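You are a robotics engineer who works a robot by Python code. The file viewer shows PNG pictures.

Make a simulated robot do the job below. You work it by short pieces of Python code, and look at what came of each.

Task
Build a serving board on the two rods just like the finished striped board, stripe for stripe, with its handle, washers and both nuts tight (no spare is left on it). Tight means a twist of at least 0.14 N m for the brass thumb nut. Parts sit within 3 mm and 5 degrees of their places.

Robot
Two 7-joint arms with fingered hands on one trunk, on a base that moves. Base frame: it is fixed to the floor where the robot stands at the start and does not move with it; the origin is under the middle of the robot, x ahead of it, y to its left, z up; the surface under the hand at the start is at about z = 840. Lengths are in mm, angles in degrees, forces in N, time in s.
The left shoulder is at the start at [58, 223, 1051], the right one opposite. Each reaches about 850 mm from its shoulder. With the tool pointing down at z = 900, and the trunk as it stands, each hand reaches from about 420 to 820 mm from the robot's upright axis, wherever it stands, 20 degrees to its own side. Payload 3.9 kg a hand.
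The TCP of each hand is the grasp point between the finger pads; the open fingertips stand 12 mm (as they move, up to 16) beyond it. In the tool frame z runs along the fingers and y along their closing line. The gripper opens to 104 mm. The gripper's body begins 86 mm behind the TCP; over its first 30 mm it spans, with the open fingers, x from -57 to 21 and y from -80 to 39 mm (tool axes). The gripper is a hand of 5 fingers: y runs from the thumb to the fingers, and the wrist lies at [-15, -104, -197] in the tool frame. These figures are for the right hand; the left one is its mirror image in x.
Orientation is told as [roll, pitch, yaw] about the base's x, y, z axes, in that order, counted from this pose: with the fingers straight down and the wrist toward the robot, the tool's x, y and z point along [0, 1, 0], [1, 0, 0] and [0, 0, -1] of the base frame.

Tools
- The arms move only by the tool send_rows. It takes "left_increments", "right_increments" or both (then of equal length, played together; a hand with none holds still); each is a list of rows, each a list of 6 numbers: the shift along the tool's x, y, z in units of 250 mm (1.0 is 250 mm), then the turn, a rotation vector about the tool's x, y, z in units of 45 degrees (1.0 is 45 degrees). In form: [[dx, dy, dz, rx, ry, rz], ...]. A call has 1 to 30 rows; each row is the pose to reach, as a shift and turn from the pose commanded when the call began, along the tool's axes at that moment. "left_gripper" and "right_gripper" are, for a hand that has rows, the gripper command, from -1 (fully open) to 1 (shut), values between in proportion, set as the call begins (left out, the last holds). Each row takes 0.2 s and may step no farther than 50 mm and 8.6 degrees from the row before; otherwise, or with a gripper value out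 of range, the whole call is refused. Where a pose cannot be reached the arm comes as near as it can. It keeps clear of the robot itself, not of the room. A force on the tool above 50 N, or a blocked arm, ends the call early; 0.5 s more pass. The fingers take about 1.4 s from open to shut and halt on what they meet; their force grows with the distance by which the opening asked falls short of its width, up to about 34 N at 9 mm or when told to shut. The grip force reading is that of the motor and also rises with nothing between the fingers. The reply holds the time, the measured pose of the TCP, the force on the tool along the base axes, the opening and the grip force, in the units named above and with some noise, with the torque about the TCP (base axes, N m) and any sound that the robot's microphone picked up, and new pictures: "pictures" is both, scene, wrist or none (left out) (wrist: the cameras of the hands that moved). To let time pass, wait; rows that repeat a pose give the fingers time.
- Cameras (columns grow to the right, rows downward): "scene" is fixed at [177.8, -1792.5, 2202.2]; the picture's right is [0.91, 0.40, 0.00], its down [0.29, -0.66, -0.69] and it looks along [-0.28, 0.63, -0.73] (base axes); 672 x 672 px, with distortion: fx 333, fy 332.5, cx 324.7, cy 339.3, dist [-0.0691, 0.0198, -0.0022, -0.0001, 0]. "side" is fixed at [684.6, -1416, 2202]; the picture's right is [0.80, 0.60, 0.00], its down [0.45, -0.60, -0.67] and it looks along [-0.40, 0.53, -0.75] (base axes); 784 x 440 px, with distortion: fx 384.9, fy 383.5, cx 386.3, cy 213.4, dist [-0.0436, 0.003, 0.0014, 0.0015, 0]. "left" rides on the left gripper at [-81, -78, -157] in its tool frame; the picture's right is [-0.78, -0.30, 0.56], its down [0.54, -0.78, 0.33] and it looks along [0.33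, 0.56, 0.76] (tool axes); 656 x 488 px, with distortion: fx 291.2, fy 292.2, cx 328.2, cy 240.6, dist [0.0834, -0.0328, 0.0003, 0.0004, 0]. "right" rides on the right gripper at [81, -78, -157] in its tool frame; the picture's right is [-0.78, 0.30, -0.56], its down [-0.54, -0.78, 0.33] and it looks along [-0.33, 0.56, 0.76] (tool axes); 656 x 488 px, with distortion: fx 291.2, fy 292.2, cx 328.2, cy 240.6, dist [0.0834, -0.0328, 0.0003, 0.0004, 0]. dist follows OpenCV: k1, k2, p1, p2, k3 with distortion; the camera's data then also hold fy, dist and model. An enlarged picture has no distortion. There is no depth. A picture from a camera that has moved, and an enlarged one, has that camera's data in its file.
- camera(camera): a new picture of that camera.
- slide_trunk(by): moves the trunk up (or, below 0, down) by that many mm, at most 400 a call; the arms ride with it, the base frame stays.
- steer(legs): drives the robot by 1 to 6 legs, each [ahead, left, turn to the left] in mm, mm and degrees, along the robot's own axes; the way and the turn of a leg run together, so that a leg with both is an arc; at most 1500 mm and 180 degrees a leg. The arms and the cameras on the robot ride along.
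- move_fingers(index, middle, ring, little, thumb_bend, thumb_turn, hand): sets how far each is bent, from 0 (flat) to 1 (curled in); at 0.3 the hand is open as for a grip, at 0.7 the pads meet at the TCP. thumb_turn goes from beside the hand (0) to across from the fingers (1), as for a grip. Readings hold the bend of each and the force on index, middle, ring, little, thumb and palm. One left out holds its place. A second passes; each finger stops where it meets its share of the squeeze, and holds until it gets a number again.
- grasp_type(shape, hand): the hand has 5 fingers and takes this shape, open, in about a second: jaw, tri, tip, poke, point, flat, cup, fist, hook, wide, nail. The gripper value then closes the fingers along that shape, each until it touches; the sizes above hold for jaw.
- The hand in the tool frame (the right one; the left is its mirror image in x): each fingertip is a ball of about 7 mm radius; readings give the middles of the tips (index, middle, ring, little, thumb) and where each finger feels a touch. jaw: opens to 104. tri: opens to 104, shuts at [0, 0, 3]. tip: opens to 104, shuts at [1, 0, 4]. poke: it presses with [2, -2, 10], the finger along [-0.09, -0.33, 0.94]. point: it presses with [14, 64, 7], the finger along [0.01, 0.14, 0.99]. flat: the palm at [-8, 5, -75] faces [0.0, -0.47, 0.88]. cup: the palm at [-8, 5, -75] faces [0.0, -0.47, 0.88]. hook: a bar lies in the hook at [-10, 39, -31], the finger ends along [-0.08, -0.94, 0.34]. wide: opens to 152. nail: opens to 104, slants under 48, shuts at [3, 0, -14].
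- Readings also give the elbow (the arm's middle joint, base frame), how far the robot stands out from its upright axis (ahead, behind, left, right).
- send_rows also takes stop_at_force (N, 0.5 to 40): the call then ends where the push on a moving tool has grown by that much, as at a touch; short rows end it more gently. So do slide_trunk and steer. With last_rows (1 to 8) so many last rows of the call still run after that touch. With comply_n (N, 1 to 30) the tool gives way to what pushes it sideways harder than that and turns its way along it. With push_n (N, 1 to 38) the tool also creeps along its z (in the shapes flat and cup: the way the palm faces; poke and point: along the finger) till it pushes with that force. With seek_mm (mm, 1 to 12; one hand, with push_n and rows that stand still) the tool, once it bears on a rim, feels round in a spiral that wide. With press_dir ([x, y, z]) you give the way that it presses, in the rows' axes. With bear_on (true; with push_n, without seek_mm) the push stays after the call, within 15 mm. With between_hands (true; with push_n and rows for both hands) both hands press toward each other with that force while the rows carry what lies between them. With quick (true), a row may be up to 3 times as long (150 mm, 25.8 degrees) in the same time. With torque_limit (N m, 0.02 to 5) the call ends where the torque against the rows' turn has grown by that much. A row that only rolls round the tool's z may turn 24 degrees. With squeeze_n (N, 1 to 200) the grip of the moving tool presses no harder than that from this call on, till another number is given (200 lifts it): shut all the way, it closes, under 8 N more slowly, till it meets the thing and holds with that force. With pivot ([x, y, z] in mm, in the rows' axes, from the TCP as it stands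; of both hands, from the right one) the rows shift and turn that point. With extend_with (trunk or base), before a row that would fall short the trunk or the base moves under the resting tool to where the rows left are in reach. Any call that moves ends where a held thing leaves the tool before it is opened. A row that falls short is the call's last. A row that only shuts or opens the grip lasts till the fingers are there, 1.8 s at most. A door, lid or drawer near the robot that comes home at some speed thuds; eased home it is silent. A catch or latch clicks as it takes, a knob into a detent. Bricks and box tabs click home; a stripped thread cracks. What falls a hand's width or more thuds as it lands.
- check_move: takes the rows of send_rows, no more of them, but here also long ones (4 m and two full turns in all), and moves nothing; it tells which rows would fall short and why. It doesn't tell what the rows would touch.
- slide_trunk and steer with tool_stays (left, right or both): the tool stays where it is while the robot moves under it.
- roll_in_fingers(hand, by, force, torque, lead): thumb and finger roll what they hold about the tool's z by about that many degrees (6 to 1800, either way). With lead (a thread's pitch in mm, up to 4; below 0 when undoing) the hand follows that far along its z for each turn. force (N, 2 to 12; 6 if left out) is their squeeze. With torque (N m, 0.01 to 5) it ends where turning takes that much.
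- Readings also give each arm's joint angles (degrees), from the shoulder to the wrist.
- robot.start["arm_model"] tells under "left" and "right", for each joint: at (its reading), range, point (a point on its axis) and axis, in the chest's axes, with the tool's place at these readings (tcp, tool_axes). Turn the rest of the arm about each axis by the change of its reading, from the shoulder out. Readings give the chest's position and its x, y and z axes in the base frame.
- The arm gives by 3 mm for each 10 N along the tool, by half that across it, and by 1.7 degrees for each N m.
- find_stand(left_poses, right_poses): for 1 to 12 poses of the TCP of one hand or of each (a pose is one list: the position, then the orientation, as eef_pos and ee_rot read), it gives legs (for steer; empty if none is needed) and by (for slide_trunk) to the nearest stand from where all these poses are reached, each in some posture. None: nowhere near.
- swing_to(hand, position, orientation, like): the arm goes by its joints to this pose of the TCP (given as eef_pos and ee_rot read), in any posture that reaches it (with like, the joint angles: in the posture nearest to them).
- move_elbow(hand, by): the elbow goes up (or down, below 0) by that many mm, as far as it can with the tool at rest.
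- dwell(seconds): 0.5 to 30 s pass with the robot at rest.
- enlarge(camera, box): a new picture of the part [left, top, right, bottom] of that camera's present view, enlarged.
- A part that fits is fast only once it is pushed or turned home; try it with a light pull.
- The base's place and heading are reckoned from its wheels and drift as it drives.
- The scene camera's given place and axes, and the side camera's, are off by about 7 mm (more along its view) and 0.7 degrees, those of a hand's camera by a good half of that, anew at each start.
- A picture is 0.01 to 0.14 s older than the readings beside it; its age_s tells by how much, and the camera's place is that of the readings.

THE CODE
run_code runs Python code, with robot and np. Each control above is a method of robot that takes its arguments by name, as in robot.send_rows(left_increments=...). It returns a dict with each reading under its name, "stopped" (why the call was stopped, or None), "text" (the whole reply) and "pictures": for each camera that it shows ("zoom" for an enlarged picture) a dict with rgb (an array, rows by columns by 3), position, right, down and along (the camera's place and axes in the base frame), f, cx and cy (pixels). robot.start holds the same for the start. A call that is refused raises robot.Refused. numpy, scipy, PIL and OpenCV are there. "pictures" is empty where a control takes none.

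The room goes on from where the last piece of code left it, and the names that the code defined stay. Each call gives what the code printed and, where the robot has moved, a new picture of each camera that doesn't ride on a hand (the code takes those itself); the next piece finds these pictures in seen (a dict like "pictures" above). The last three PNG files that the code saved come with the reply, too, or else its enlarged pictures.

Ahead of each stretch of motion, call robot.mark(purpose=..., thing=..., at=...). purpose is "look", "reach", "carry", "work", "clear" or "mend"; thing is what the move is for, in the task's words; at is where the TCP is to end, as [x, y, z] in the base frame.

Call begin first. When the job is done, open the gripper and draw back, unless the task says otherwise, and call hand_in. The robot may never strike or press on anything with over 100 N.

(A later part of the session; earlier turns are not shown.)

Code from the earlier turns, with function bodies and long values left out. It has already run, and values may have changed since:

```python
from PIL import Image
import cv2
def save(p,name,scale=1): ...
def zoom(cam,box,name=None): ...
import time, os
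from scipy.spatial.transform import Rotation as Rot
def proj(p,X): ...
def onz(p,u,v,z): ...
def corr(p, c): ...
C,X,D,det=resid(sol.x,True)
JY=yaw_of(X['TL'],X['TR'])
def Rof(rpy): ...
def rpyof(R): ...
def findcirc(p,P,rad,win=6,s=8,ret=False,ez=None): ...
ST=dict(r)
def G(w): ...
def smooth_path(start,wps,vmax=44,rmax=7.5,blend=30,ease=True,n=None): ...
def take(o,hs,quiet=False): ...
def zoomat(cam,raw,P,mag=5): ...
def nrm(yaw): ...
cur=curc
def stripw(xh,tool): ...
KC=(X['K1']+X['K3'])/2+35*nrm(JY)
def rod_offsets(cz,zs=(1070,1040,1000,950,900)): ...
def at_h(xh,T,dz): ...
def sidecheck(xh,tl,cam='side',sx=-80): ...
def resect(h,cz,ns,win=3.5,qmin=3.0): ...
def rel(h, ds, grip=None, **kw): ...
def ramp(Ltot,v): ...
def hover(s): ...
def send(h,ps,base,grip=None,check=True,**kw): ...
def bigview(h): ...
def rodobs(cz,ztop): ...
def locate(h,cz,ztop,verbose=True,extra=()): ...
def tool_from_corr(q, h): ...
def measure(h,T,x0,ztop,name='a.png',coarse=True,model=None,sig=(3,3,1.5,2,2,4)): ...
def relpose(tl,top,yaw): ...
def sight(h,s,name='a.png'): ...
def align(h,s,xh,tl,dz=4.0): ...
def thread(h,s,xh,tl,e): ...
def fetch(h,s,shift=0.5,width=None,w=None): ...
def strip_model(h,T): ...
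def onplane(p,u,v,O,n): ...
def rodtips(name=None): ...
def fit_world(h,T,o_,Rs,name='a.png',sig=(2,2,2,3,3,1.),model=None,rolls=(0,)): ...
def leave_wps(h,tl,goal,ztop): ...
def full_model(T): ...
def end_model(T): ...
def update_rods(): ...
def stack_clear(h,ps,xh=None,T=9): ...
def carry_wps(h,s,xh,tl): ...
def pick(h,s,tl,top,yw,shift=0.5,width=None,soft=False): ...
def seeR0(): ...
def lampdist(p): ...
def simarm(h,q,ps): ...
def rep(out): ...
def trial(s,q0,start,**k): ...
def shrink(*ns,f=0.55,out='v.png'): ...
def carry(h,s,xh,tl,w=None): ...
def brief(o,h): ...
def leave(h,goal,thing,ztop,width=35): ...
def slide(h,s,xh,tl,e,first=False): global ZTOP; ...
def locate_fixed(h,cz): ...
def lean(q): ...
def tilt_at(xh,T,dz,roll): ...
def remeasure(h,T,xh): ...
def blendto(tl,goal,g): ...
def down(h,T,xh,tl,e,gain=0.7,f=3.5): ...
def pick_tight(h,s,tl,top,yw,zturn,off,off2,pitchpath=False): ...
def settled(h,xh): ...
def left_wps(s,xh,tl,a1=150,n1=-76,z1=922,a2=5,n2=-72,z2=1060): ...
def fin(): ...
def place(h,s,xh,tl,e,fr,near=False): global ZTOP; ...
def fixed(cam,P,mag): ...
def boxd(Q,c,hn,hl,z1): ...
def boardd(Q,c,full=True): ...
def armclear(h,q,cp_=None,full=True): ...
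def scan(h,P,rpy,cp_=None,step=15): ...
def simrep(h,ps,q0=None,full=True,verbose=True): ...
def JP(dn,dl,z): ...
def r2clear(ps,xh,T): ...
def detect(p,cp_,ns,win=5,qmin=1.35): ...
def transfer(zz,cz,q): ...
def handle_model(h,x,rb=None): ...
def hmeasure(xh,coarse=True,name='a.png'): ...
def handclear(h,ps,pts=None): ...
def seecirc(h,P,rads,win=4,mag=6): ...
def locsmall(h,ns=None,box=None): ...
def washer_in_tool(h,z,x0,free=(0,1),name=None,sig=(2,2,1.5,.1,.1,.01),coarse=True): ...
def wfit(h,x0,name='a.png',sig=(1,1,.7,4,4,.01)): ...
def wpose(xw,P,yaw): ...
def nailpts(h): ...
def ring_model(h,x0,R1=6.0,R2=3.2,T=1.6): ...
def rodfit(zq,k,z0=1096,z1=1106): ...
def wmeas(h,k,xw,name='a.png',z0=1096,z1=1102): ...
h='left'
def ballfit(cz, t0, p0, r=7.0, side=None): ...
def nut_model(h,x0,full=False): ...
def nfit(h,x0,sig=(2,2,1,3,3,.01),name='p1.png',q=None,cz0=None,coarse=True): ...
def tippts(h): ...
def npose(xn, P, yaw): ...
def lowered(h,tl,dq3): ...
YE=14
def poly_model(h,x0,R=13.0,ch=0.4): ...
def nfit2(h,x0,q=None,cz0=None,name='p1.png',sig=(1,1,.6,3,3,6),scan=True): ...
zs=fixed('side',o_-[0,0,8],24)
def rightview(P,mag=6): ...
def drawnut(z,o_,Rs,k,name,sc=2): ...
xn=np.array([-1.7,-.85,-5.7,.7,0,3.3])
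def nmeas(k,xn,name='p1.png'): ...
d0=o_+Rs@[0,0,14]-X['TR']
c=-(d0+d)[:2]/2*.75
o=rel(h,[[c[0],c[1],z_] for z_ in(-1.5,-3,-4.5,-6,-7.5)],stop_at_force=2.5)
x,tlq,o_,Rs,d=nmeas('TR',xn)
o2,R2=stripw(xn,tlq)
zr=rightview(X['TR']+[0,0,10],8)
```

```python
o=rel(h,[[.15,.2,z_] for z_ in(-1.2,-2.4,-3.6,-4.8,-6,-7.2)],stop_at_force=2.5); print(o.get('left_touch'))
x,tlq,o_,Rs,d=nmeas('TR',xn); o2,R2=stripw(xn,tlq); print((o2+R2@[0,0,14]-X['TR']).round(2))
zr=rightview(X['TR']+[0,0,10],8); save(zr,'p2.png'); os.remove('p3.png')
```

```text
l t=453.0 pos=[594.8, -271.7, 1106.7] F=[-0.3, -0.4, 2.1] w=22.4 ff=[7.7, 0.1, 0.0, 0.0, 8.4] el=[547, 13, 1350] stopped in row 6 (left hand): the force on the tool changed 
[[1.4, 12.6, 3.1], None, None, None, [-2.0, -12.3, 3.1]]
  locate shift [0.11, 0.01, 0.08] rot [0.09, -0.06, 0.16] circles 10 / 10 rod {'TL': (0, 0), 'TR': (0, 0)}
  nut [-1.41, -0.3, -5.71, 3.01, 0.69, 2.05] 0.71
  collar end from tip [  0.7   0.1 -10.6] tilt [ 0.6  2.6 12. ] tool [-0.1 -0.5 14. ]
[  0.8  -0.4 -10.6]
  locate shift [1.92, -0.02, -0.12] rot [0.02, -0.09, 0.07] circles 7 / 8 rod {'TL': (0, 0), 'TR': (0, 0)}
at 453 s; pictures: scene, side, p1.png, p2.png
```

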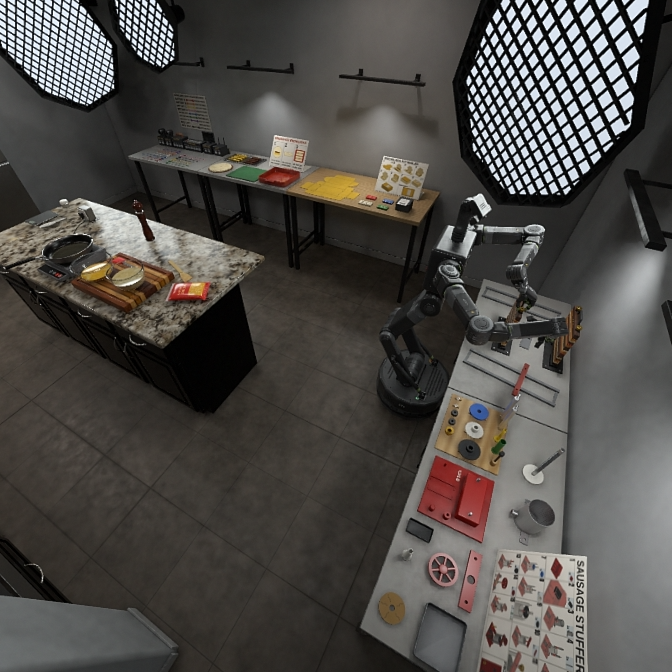

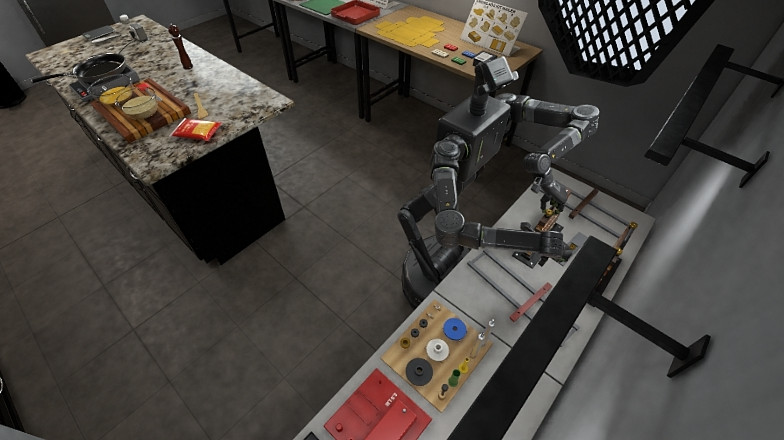

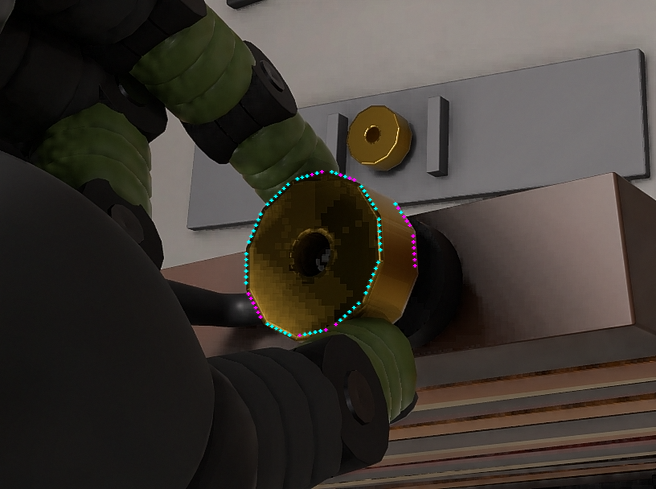

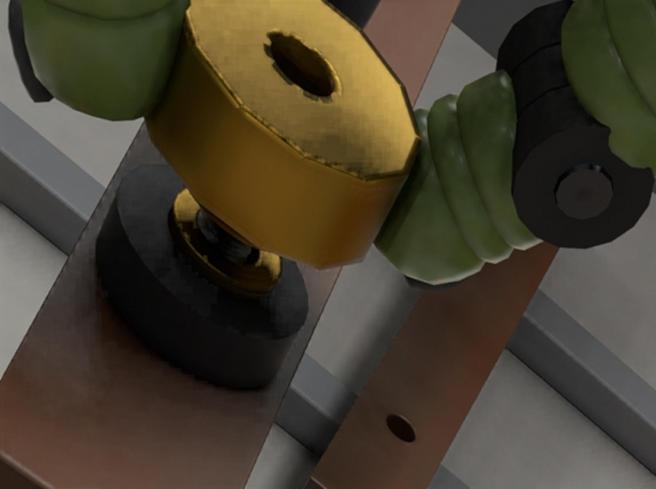

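```python
robot.mark(purpose='work',thing='brass thumb nut',at=[round(X['TR'][0],1),round(X['TR'][1],1),1102.5])
def extra(o): return [l_ for l_ in o['text'].split('\n') if not l_.startswith(('left_','right_','chest','robot','stands','trunk','time'))]
o=take(robot.roll_in_fingers(hand='left',by=360,lead=1.0,torque=0.2),[h]); print(extra(o),ST['left_fingertips'],ST['left_torque'],ST['left_ee_rot'])
def nutz(k,z0,name='p1.png'):
    # nut on the rod: fit its height and turn, seen from the left hand
    zb,cz=bigview(h); q=locate(h,cz,1200,verbose=False); tlq=tool_from_corr(q,h)
    x0=np.r_[tlq[1].T@(np.array([X[k][0],X[k][1],z0])-tlq[0]),np.degrees(Rot.from_matrix(tlq[1].T@Rof([0,0,rpyof(tlq[1])[2]])).as_rotvec())]
    x,_,zq=nfit2(h,x0,q,cz,name=name,sig=(.25,.25,1.5,.2,.2,6)); o_,Rs=stripw(x,tlq); print('  nut top from tip',(o_-X[k]).round(2),'turn',rpyof(Rs)[2].round(1)); return x,tlq,o_,Rs
x,tlq,o_,Rs=nutz('TR',1112)
zr=rightview(X['TR']+[0,0,10],8); save(zr,'p2.png')
```

```text
l t=477.3 pos=[596.1, -272.1, 1105.9] F=[-0.1, -0.1, 0.4] w=28.0 ff=[0.0, 0.1, 0.0, 0.0, 0.0] el=[546, 13, 1347] 
['fingers rolled: 361.0', 'strokes: 12'] [[-0.1, 22.3, 3.9], [8.4, -3.8, -51.4], [24.5, -6.3, -58.2], [35.2, -7.0, -65.4], [0.7, -23.4, 2.7]] [-0.02, -0.02, 0.03] [-0.1, -0.4, 14.1]
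  nut [-1.36, -0.75, -5.45, 2.46, 0.13, 4.32] 0.7
  nut top from tip [0.7 0.2 2. ] turn 9.7
  locate shift [1.89, -0.01, -0.08] rot [0.02, -0.09, 0.07] circles 7 / 8 rod {'TL': (0, 0), 'TR': (0, 0)}
at 477 s; pictures: scene, side, p1.png, p2.png
```

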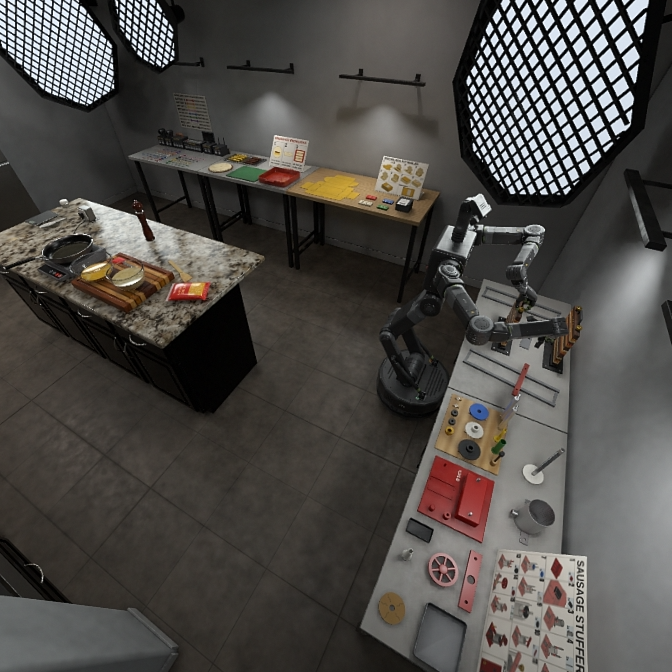

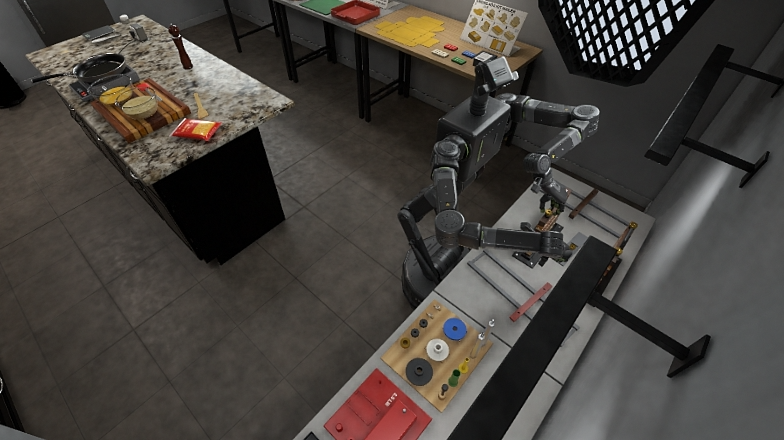

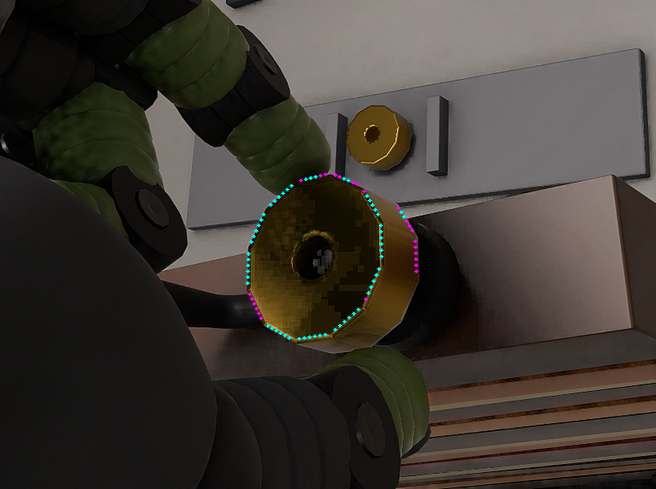

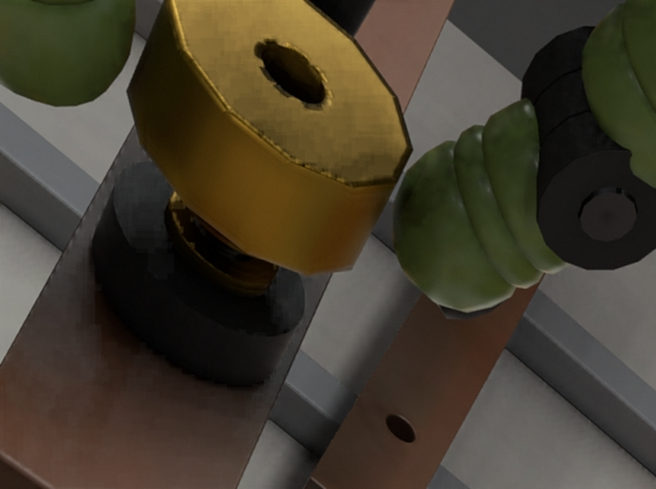

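```python
o=take(robot.roll_in_fingers(hand='left',by=1500,lead=1.0,torque=0.2),[h]); print(extra(o),ST['left_fingertips'],ST['left_torque'],ST['left_ee_rot'])
x,tlq,o_,Rs=nutz('TR',1109.5)
zr=rightview(X['TR']+[0,0,10],8); save(zr,'p2.png')
```

```text
l t=555.3 pos=[590.0, -272.7, 1106.0] F=[-0.4, 0.1, 0.0] w=0.2 ff=[0.0, 0.0, 0.1, 0.0, 0.1] el=[545, 124, 1279] the grip shut on nothing
['fingers rolled: 1082.0', 'strokes: 30', 'stopped: the grip shut on nothing'] [[-1.5, 6.7, 5.1], [9.4, -2.7, -47.3], [25.3, -7.7, -54.4], [37.5, -7.9, -63.1], [0.1, -8.1, 3.4]] [0.0, -0.03, -0.02] [0.4, 0.5, -95.4]
  nut [6.44, -1.3, -3.1, -0.55, -0.44, -17.64] 0.35
  nut top from tip [0.4 0.3 0.4] turn -77.8
  locate shift [1.98, -0.08, -0.12] rot [0.02, -0.1, 0.07] circles 7 / 8 rod {'TL': (0, 0), 'TR': (0, 0)}
at 555 s; pictures: scene, side, p1.png, p2.png
```

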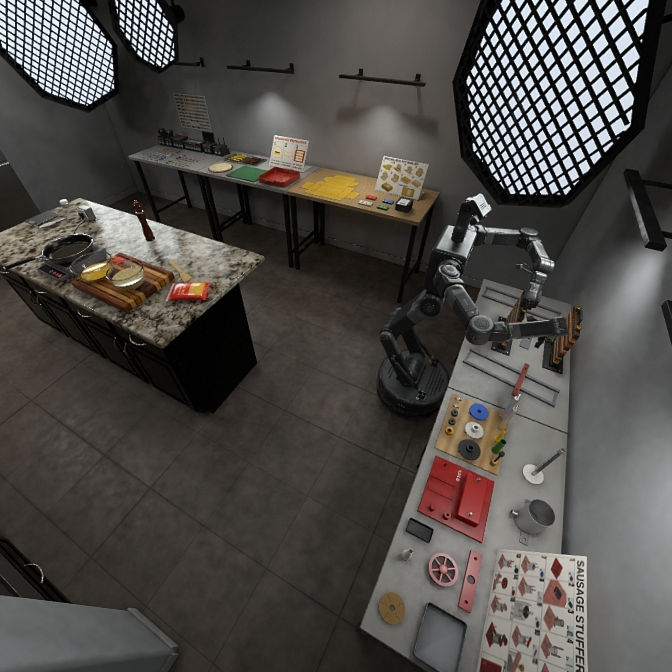

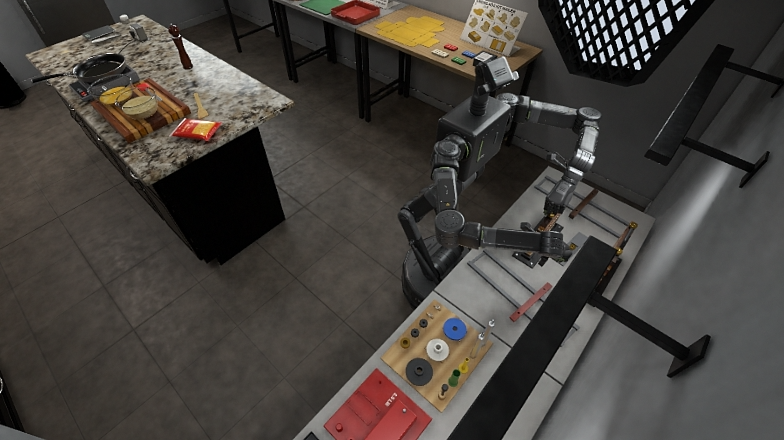

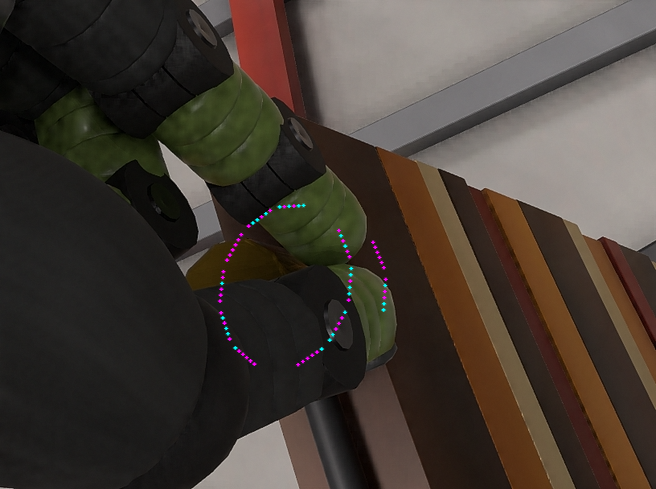

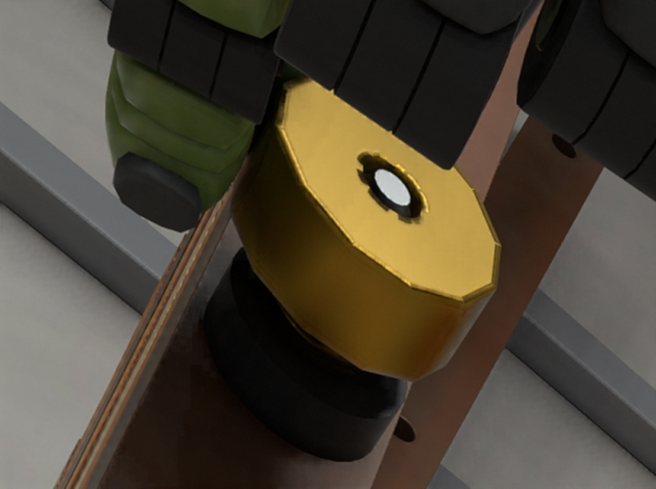

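```python
print(o['text'])
save(fixed('side',[605,-200,990],5.5),'p1.png')
raw=corr(robot.camera(camera='right')['pictures']['right'],C['right']); save(zoom('right',[120,0,430,240]),'p2.png',1.5)
zb,cz=bigview('left'); save(zb,'p3.png',.75)
```

```text
time: 555.3
left_eef_pos: [590.0, -272.7, 1106.0]
left_ee_rot: [0.4, 0.5, -95.4]
left_wrist_force: [-0.4, 0.1, 0.0]
left_mean force: [-0.4, 0.76, -0.13]
left_torque: [0.0, -0.03, -0.02]
left_gripper_width: 0.2
left_gripper_force: 9.8
left_shape: tip
left_bend: [0.68, 0.93, 0.95, 0.96, 0.7, 1.0]
left_finger forces: [0.0, 0.0, 0.1, 0.0, 0.1, 0.0]
left_fingertips: [[-1.5, 6.7, 5.1], [9.4, -2.7, -47.3], [25.3, -7.7, -54.4], [37.5, -7.9, -63.1], [0.1, -8.1, 3.4]]
left_joint angles: [92.0, 24.1, -85.7, 100.2, 102.0, -59.3, -16.5]
left_elbow: [545.2, 124.0, 1279.4]
right_eef_pos: [674.3, -478.0, 1088.2]
right_ee_rot: [0.1, 0.1, 75.0]
right_wrist_force: [-0.5, 0.0, 1.3]
right_mean force: [0.07, 0.04, -0.28]
right_torque: [0.01, 0.0, 0.02]
right_gripper_width: 23.3
right_gripper_force: 0.0
right_shape: nail
right_bend: [0.71, 0.93, 0.95, 0.96, 0.5, 1.0]
right_finger forces: [0.1, 0.0, 0.1, 0.0, 0.1, 0.0]
right_fingertips: [[2.3, 18.4, -12.9], [-8.4, -4.5, -47.1], [-25.9, -7.3, -54.8], [-35.8, -7.6, -61.7], [2.3, -20.2, -15.0]]
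right_joint angles: [82.6, 53.8, -75.2, 82.7, 113.7, -75.5, -53.8]
right_elbow: [378.4, -678.9, 1247.1]
trunk travel left (down, up): [-382.0, 10.0]
robot x, y, heading: [196.6, -187.3, -5.0]
stands out: [563.0, 308.0, 398.0, 548.0]
chest position: [172.7, -184.0, 1266.9]
chest axes: [[0.9962, -0.0869, -0.0025], [0.0869, 0.9962, 0.001], [0.0024, -0.0013, 1.0]]
fingers rolled: 1082.0
strokes: 30
stopped: the grip shut on nothing
at 555 s; pictures: p1.png, p2.png, p3.png
```

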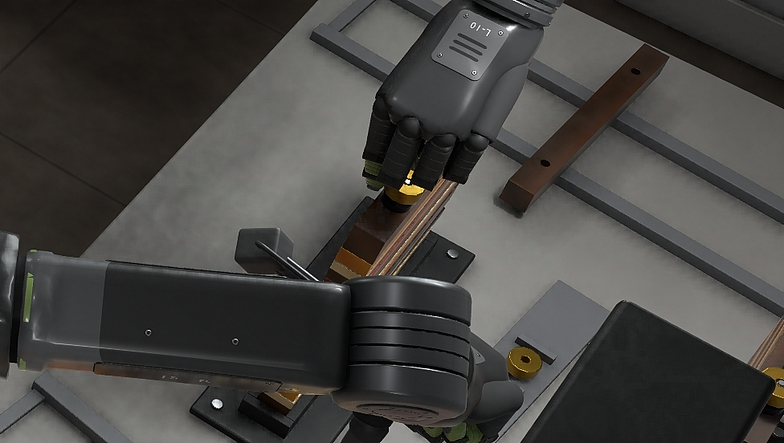

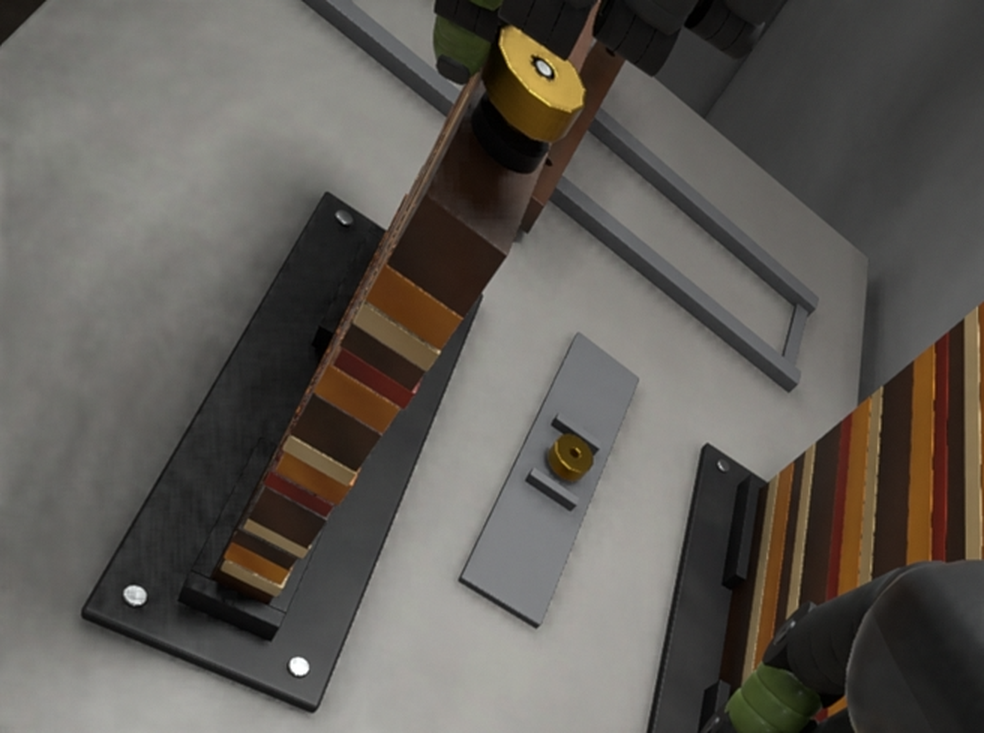

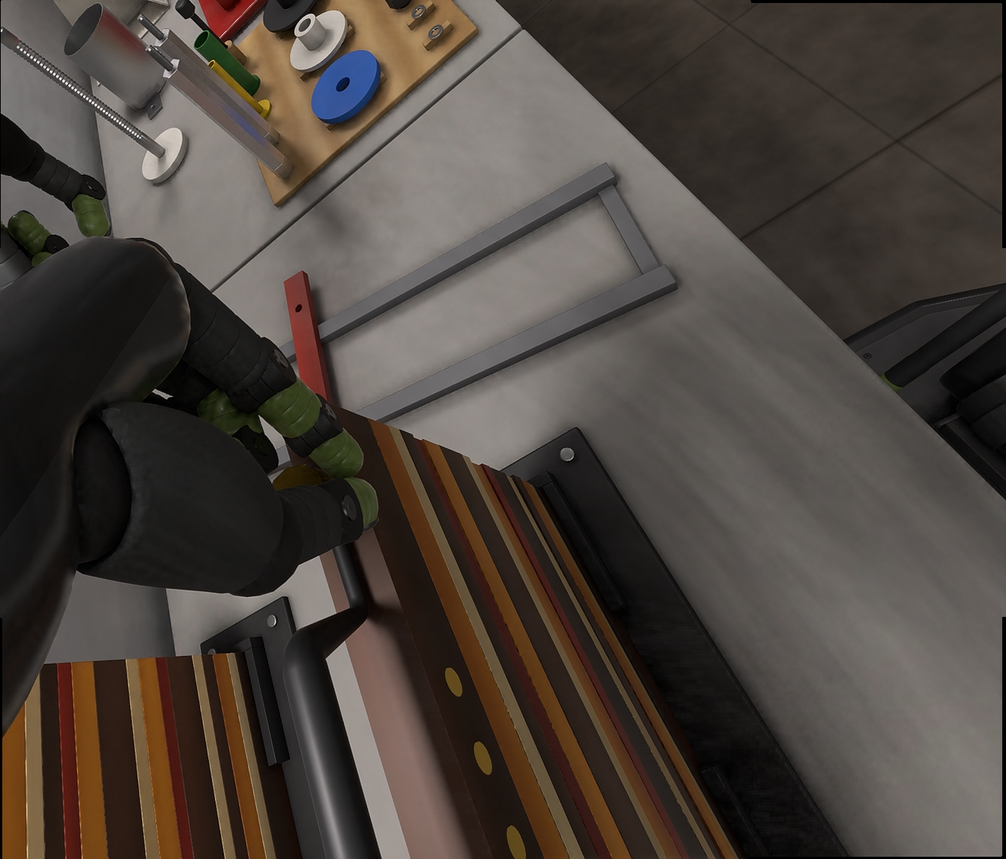

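```python
Pt=onz(zr,392,187,1110.2); print('tip now',(Pt-X['TR']).round(1))
zs=fixed('side',X['TR']+[14,0,0],20); r=findcirc(zs,X['TR']+[15,-1,0],2.1,5); print(r[0]-X['TR'],r[1])
tl=cur(h); print(tl[0],'nut in tool',(tl[1].T@(Pt-tl[0])).round(1))
lean=(Pt-X['TR'])@nrm(JY); assert 8<lean<22
robot.mark(purpose='mend',thing='serving board',at=(tl[0]-nrm(JY)*(lean+5)).round(1).tolist())
o=rel(h,[-nrm(JY)*t*(lean+5) for t in(.08,.2,.35,.5,.62,.72,.82,.92,1)],stop_at_force=3)
zr=rightview(X['TR']+[0,0,10],8); save(zr,'p2.png'); save(fixed('side',[605,-200,1040],8),'p1.png'); os.remove('p3.png')
r=findcirc(zr,X['TR'],2.0,6,s=12); print(r[0]-X['TR'],r[1])
```

```text
tip now [13.  -2.   0.6]
[11.5 -1.   0. ] 2.8537545
[ 588.8 -272.6 1106.7] nut in tool [19.5  2.2 -3.4]
l t=557.8 pos=[572.7, -272.6, 1105.5] F=[1.1, 0.4, 0.5] w=0.2 ff=[0.1, 0.0, 0.0, 0.0, 0.1] el=[544, 131, 1283] 
  locate shift [1.87, -0.0, -0.16] rot [0.02, -0.08, 0.07] circles 7 / 8 rod {'TL': (0, 0), 'TR': (0, 0)}
Traceback (most recent call last):
  File "code171", line 8, in <module>
    r=findcirc(zr,X['TR'],2.0,6,s=12); print(r[0]-X['TR'],r[1])
                                             ~^^^
TypeError: 'NoneType' object is not subscriptable
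at 558 s; pictures: scene, side, p2.png, p1.png
```

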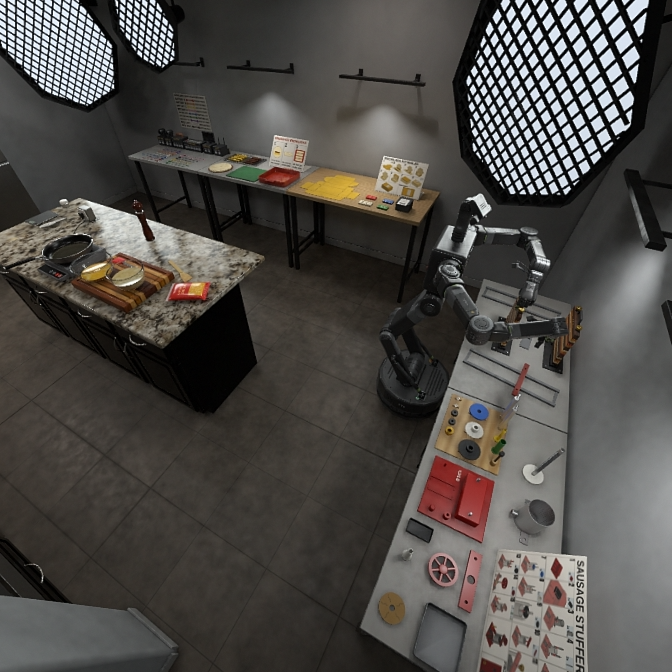

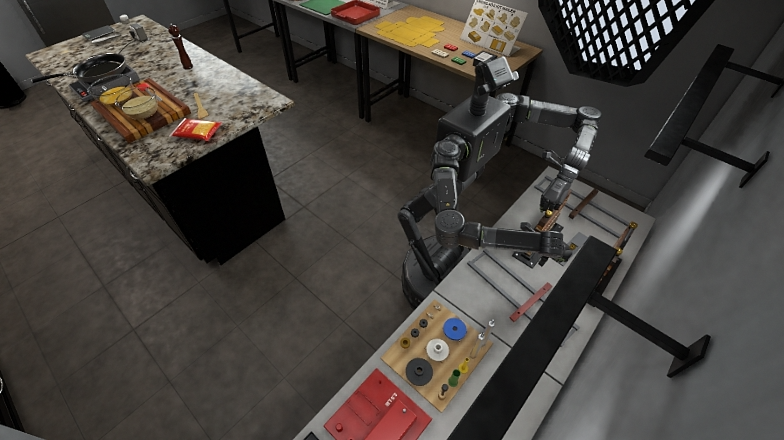

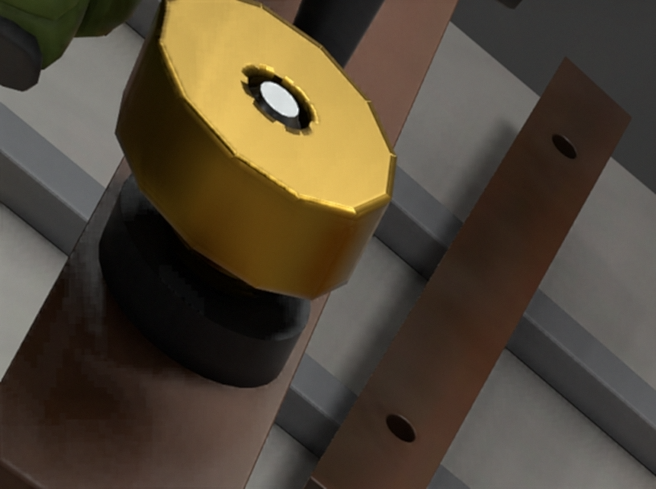

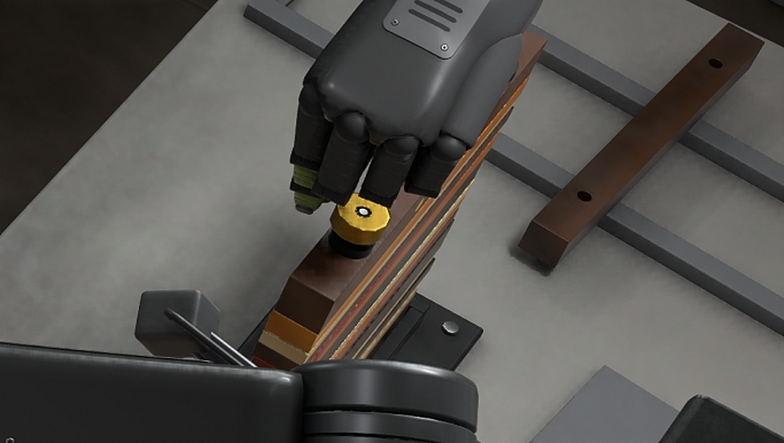

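```python
save(zoomat('right',raw,[KC[0]-7,KC[1]-80,1105],12),'p3.png')
cp=np.array(ST['chest position'],float); tl=cur(h); xg=np.array([-1.5,-.8,-5.0,0,0,0])
def gpose(k,yaw,dz=0,ztop=None): R=Rof([0,0,yaw]); return (np.array([X[k][0],X[k][1],(ztop or X[k][2])+dz])-R@xg[:3],R)
w=[(tl[0]+[0,0,24],Rof([0,0,-88])),gpose('TR',-30,26),gpose('TR',22,22),gpose('TR',30,12)]
ps=smooth_path(tl,w,vmax=30,blend=10); r=simrep(h,[tl]+ps); print(len(ps)); assert r['lamp']>110
robot.mark(purpose='mend',thing='brass thumb nut',at=gpose('TR',30)[0].round(1).tolist())
send(h,ps,tl,grip=G(36),squeeze_n=200); print(ST['left_fingertips'],ST['left_joint angles']); update_rods()
x,tlq,o_,Rs=nutz('TR',1109.6); save(rightview(X['TR']+[0,0,10],6),'p2.png')
```

```text
sim {'fore': 56, 'cam': 147, 'ref': 248, 'lamp': 130, 'err': 0.0, 'jm': 7, 'q': [104.0, -1.0, -95.0, 99.0, 76.0, -108.0, 130.0], 'el': [545.0, -15.0, 1345.0]}
18
l t=561.8 pos=[593.9, -272.0, 1116.2] F=[-0.2, -0.3, 0.5] w=36.5 ff=[0.1, 0.1, 0.0, 0.0, 0.0] el=[538, -12, 1369] 
[[0.0, 24.3, 4.5], [8.2, -4.3, -47.0], [25.8, -6.9, -55.4], [35.8, -8.7, -62.5], [0.4, -26.0, 3.6]] [108.5, -0.4, -98.8, 100.1, 79.5, -103.5, 131.8]
  rods [('TL', [-0.3, -0.7]), ('TR', [-0.4, -0.8]), ('TR', [-0.5, -1.2])] [601.76, -194.97, 1109.6] -4.92
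  nut [-2.4, -0.27, 7.59, 1.57, -1.9, 10.42] 0.78
  nut top from tip [ 0.   0.1 -0.5] turn 19.4
  locate shift [2.1, -0.06, -0.15] rot [0.02, -0.11, 0.07] circles 7 / 8 rod {'TL': (0, 0), 'TR': (0, 0)}
at 562 s; pictures: scene, side, p3.png, p1.png, p2.png
```

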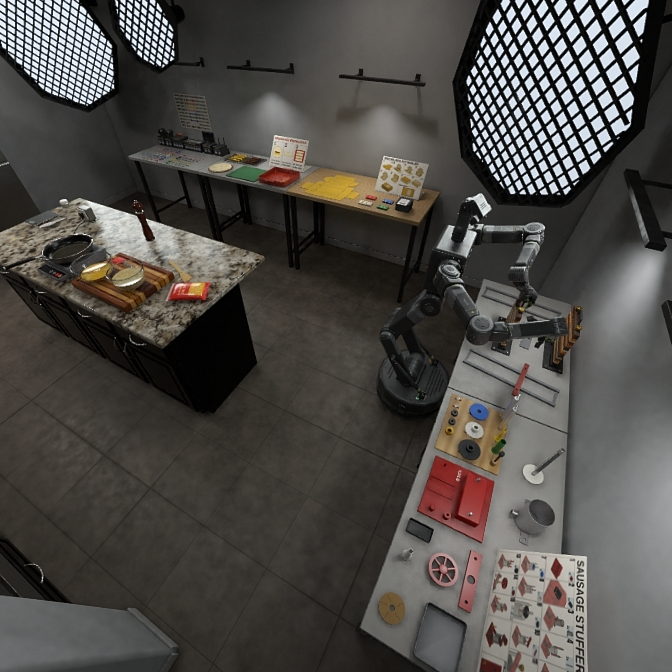

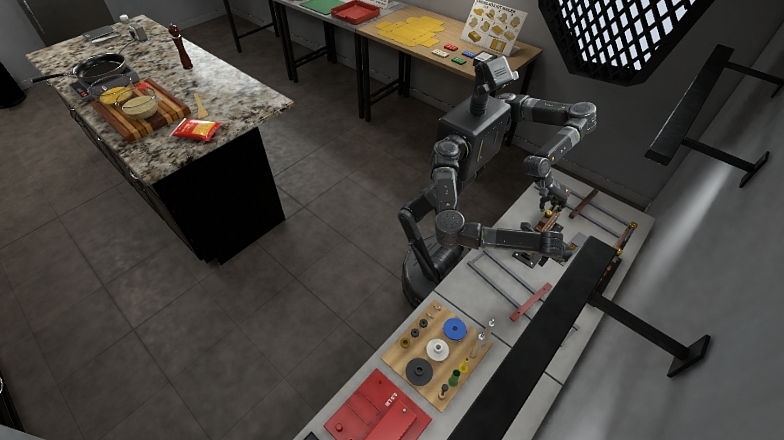

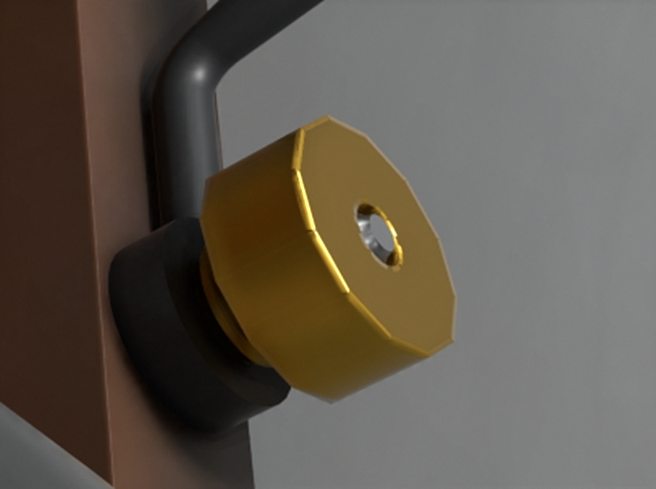

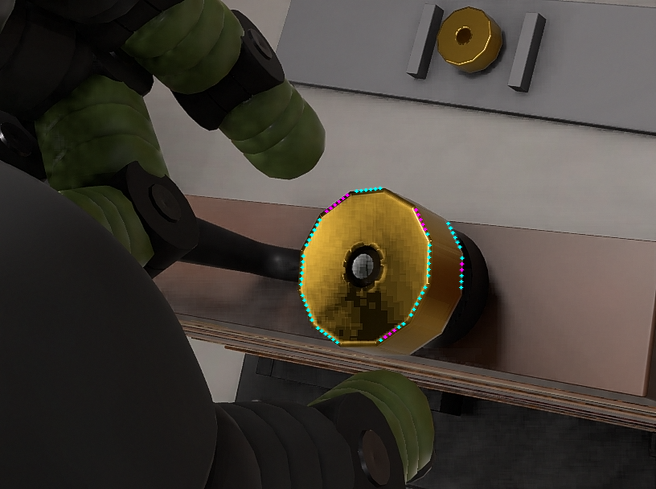

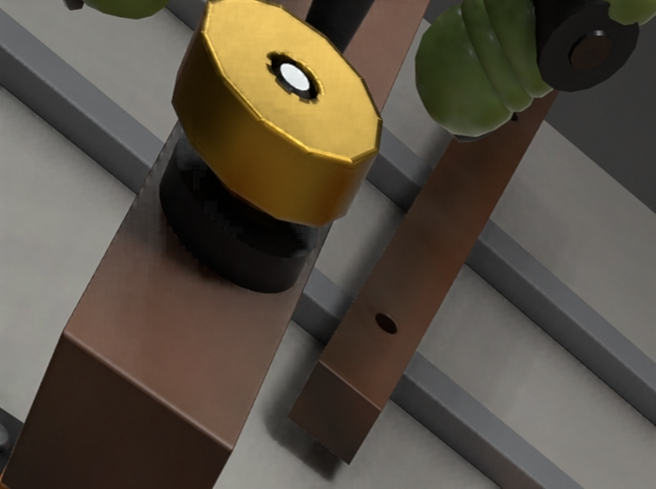

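```python
robot.mark(purpose='reach',thing='brass thumb nut',at=gpose('TR',30)[0].round(1).tolist())
o=take(robot.send_rows(left_increments=[[-.5/250,.2/250,6/250,0,0,0],[-.8/250,.4/250,12.3/250,0,0,0]],stop_at_force=3),[h]); assert not o['stopped']
o=take(robot.send_rows(left_increments=[[0]*6]*2,left_gripper=1,squeeze_n=22),[h]); print(ST['left_fingertips'],o.get('left_touch'),ST['left_gripper_force'],ST['left_torque'])
xq,_,_=nfit2(h,np.array([-1.5,-.7,-4.8,1.5,-1,10.]),sig=(1,1,.5,.5,.5,4),scan=False); save(rightview(X['TR']+[0,0,10],6),'p2.png'); os.remove('p3.png')
```

```text
l t=562.8 pos=[596.8, -272.5, 1102.9] F=[-0.5, -0.3, -0.3] w=36.5 ff=[0.1, 0.0, 0.0, 0.0, 0.0] el=[538, -14, 1362] 
l t=565.3 pos=[594.9, -273.1, 1103.8] F=[0.0, -0.4, -0.5] w=20.5 ff=[18.8, 0.1, 0.1, 0.0, 18.5] el=[538, -14, 1362] 
[[-1.9, 16.0, 3.4], [8.3, -2.7, -58.4], [25.4, -5.8, -64.7], [36.6, -5.2, -69.9], [0.4, -17.7, 1.9]] [[-1.6, 12.3, 3.4], None, None, None, [-1.0, -12.7, 2.1]] 22.0 [0.01, -0.06, -0.06]
  nut [-1.91, -0.72, -5.51, 4.08, -1.06, 8.91] 0.71
  locate shift [1.99, -0.05, -0.06] rot [0.02, -0.1, 0.07] circles 7 / 8 rod {'TL': (0, 0), 'TR': (0, 0)}
at 566 s; pictures: scene, side, p1.png, p2.png
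```

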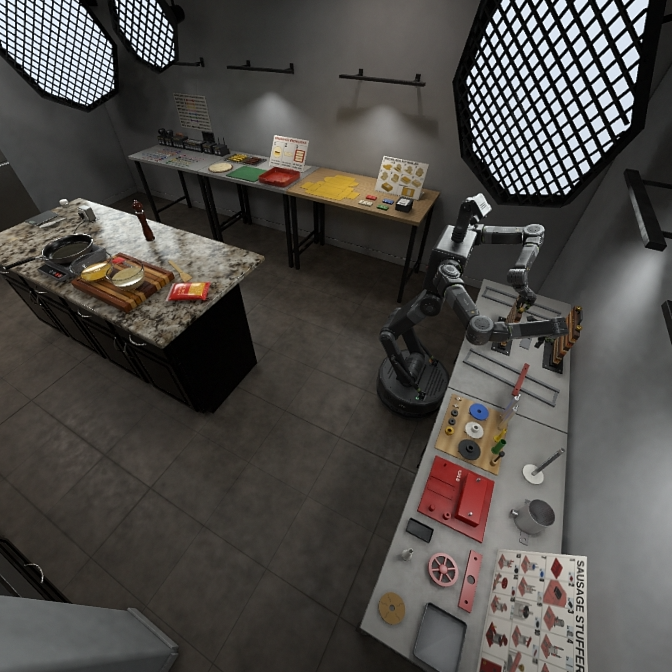

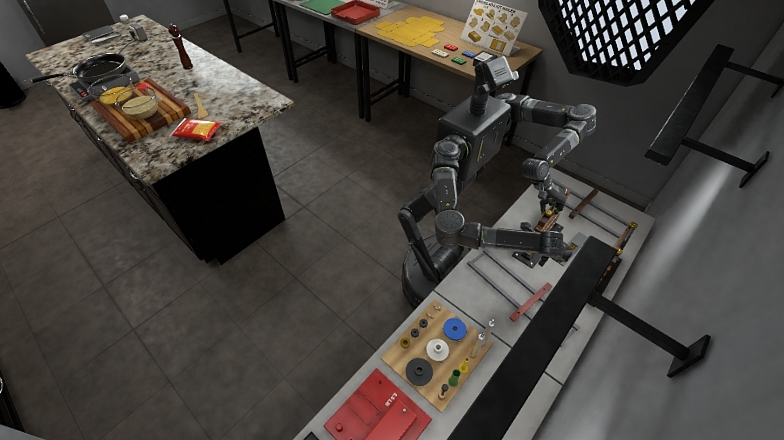

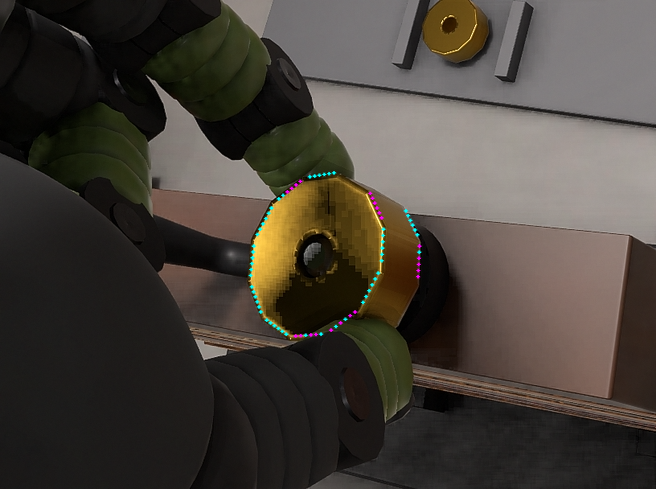

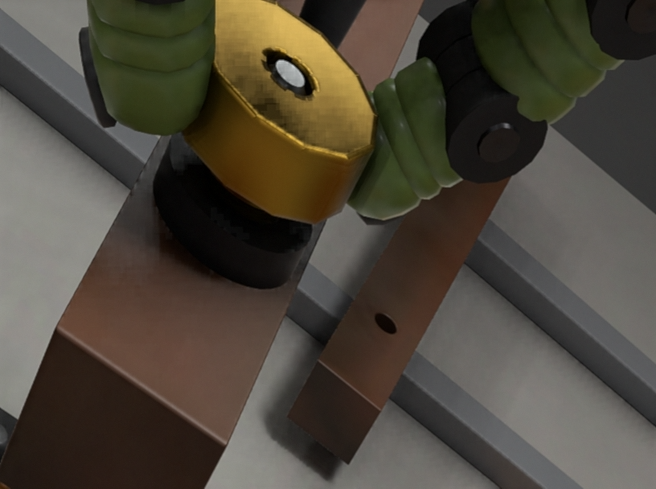

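```python
robot.mark(purpose='work',thing='brass thumb nut',at=gpose('TR',0)[0].round(1).tolist())
def twist(deg,step=3,lim=0.22):
    m=int(round(deg/step)); o=take(robot.send_rows(left_increments=[[0,0,0,0,0,step*(i+1)/45] for i in range(m)],pivot=[-.6,-.5,0],torque_limit=lim),[h])
    print('  torque',ST['left_torque'],'rot',ST['left_ee_rot'],extra(o),ST['left_fingertips'][0],ST['left_fingertips'][4],o.get('left_touch')); return o
o=twist(30)
xq2,_,_=nfit2(h,xq*[1,1,1,.3,.3,1],sig=(1,1,.5,.5,.5,6),scan=True); save(rightview(X['TR']+[0,0,10],6),'p2.png')
```

```text
l t=568.3 pos=[596.0, -272.0, 1103.3] F=[-0.1, 2.6, 0.4] w=20.0 ff=[20.5, 0.1, 0.1, 0.1, 19.5] el=[545, 34, 1369] 
  torque [0.05, -0.05, 0.18] rot [0.4, -0.3, 0.6] ["left joints allow a turn about the tool's z of: [240.0, -90.0]"] [-1.9, 16.0, 3.4] [-6.6, -15.8, 2.2] [[-2.4, 12.2, 2.9], None, None, None, [-6.1, -12.0, 1.5]]
  nut [-2.13, -0.96, -6.04, 1.01, -2.65, -17.56] 0.65
  locate shift [1.95, 0.01, -0.12] rot [0.02, -0.1, 0.07] circles 7 / 8 rod {'TL': (0, 0), 'TR': (0, 0)}
at 569 s; pictures: scene, side, p1.png, p2.png
```

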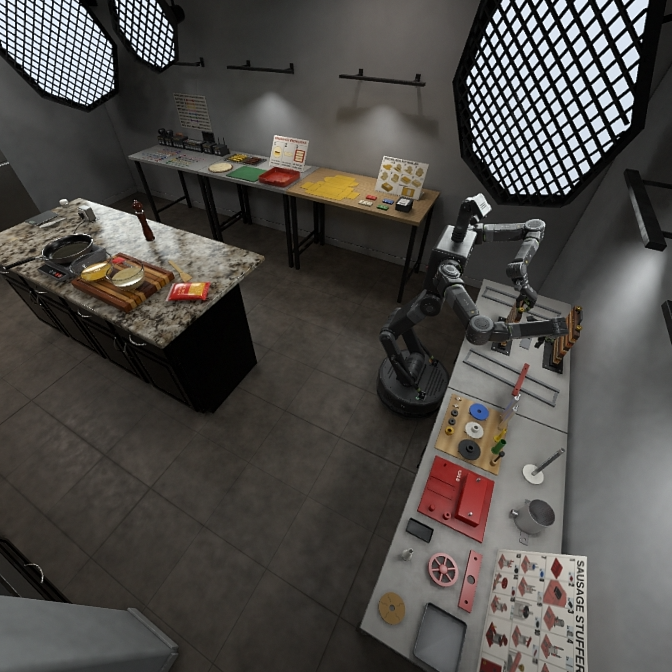

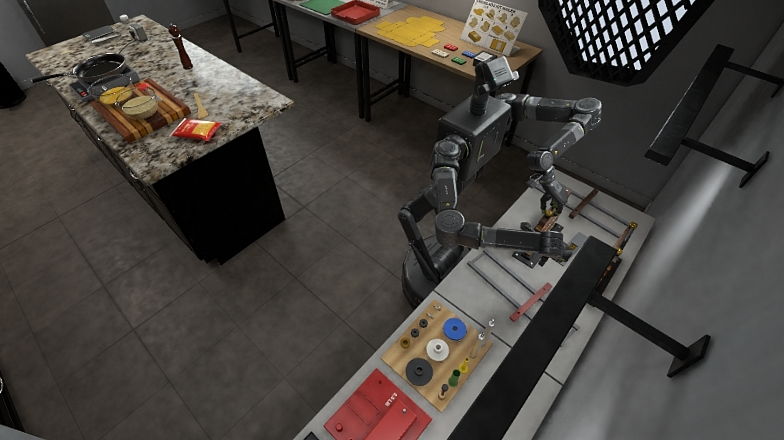

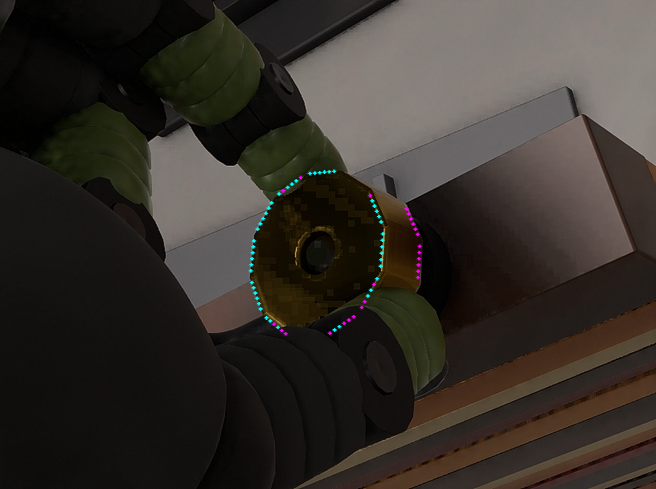

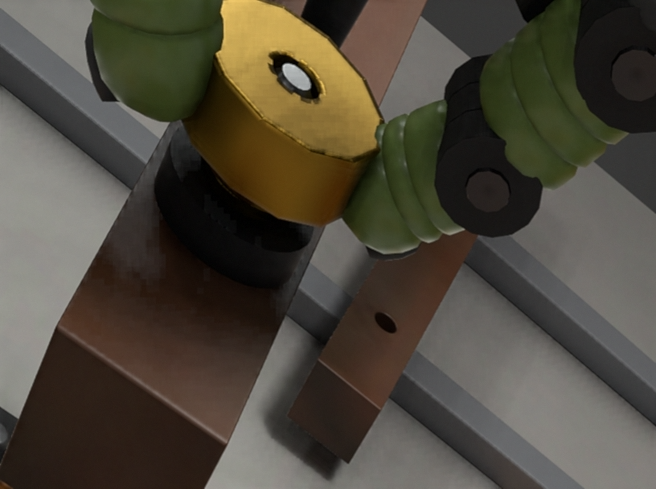

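```python
zA=zoom('right',[225,0,334,81])
o=twist(9,lim=0.09)
ts=[]
for i in range(2): o=take(robot.dwell(seconds=0.5),[h],True); ts.append(o['left_torque'][2])
print(ts,o.get('left_mean force'))
zB=zoom('right',[225,0,334,81]); Image.fromarray(np.hstack([zA['rgb'],zB['rgb']])).save('p2.png')
xq3,_,_=nfit2(h,np.array([-2.1,-.9,-5.5,.5,-.5,5]),sig=(1,1,.5,.5,.5,6),scan=True)
```

```text
l t=570.4 pos=[595.6, -272.3, 1104.1] F=[1.5, -1.3, 0.2] w=19.6 ff=[22.3, 0.0, 0.0, 0.0, 21.8] el=[542, 51, 1366] 
  torque [-0.01, -0.06, 0.24] rot [-0.1, 0.1, -8.8] ["left joints allow a turn about the tool's z of: [230.0, -100.0]"] [0.2, 16.0, 3.5] [-4.3, -15.5, 1.8] [[-0.5, 11.8, 2.6], None, None, None, [-2.9, -12.6, 1.0]]
[0.26, 0.27] [0.21, -2.21, 0.02]
  nut [-1.74, -1.39, -6.96, 2.01, -2.09, -19.45] 0.65
at 572 s; pictures: scene, side, p2.png, p1.png
```

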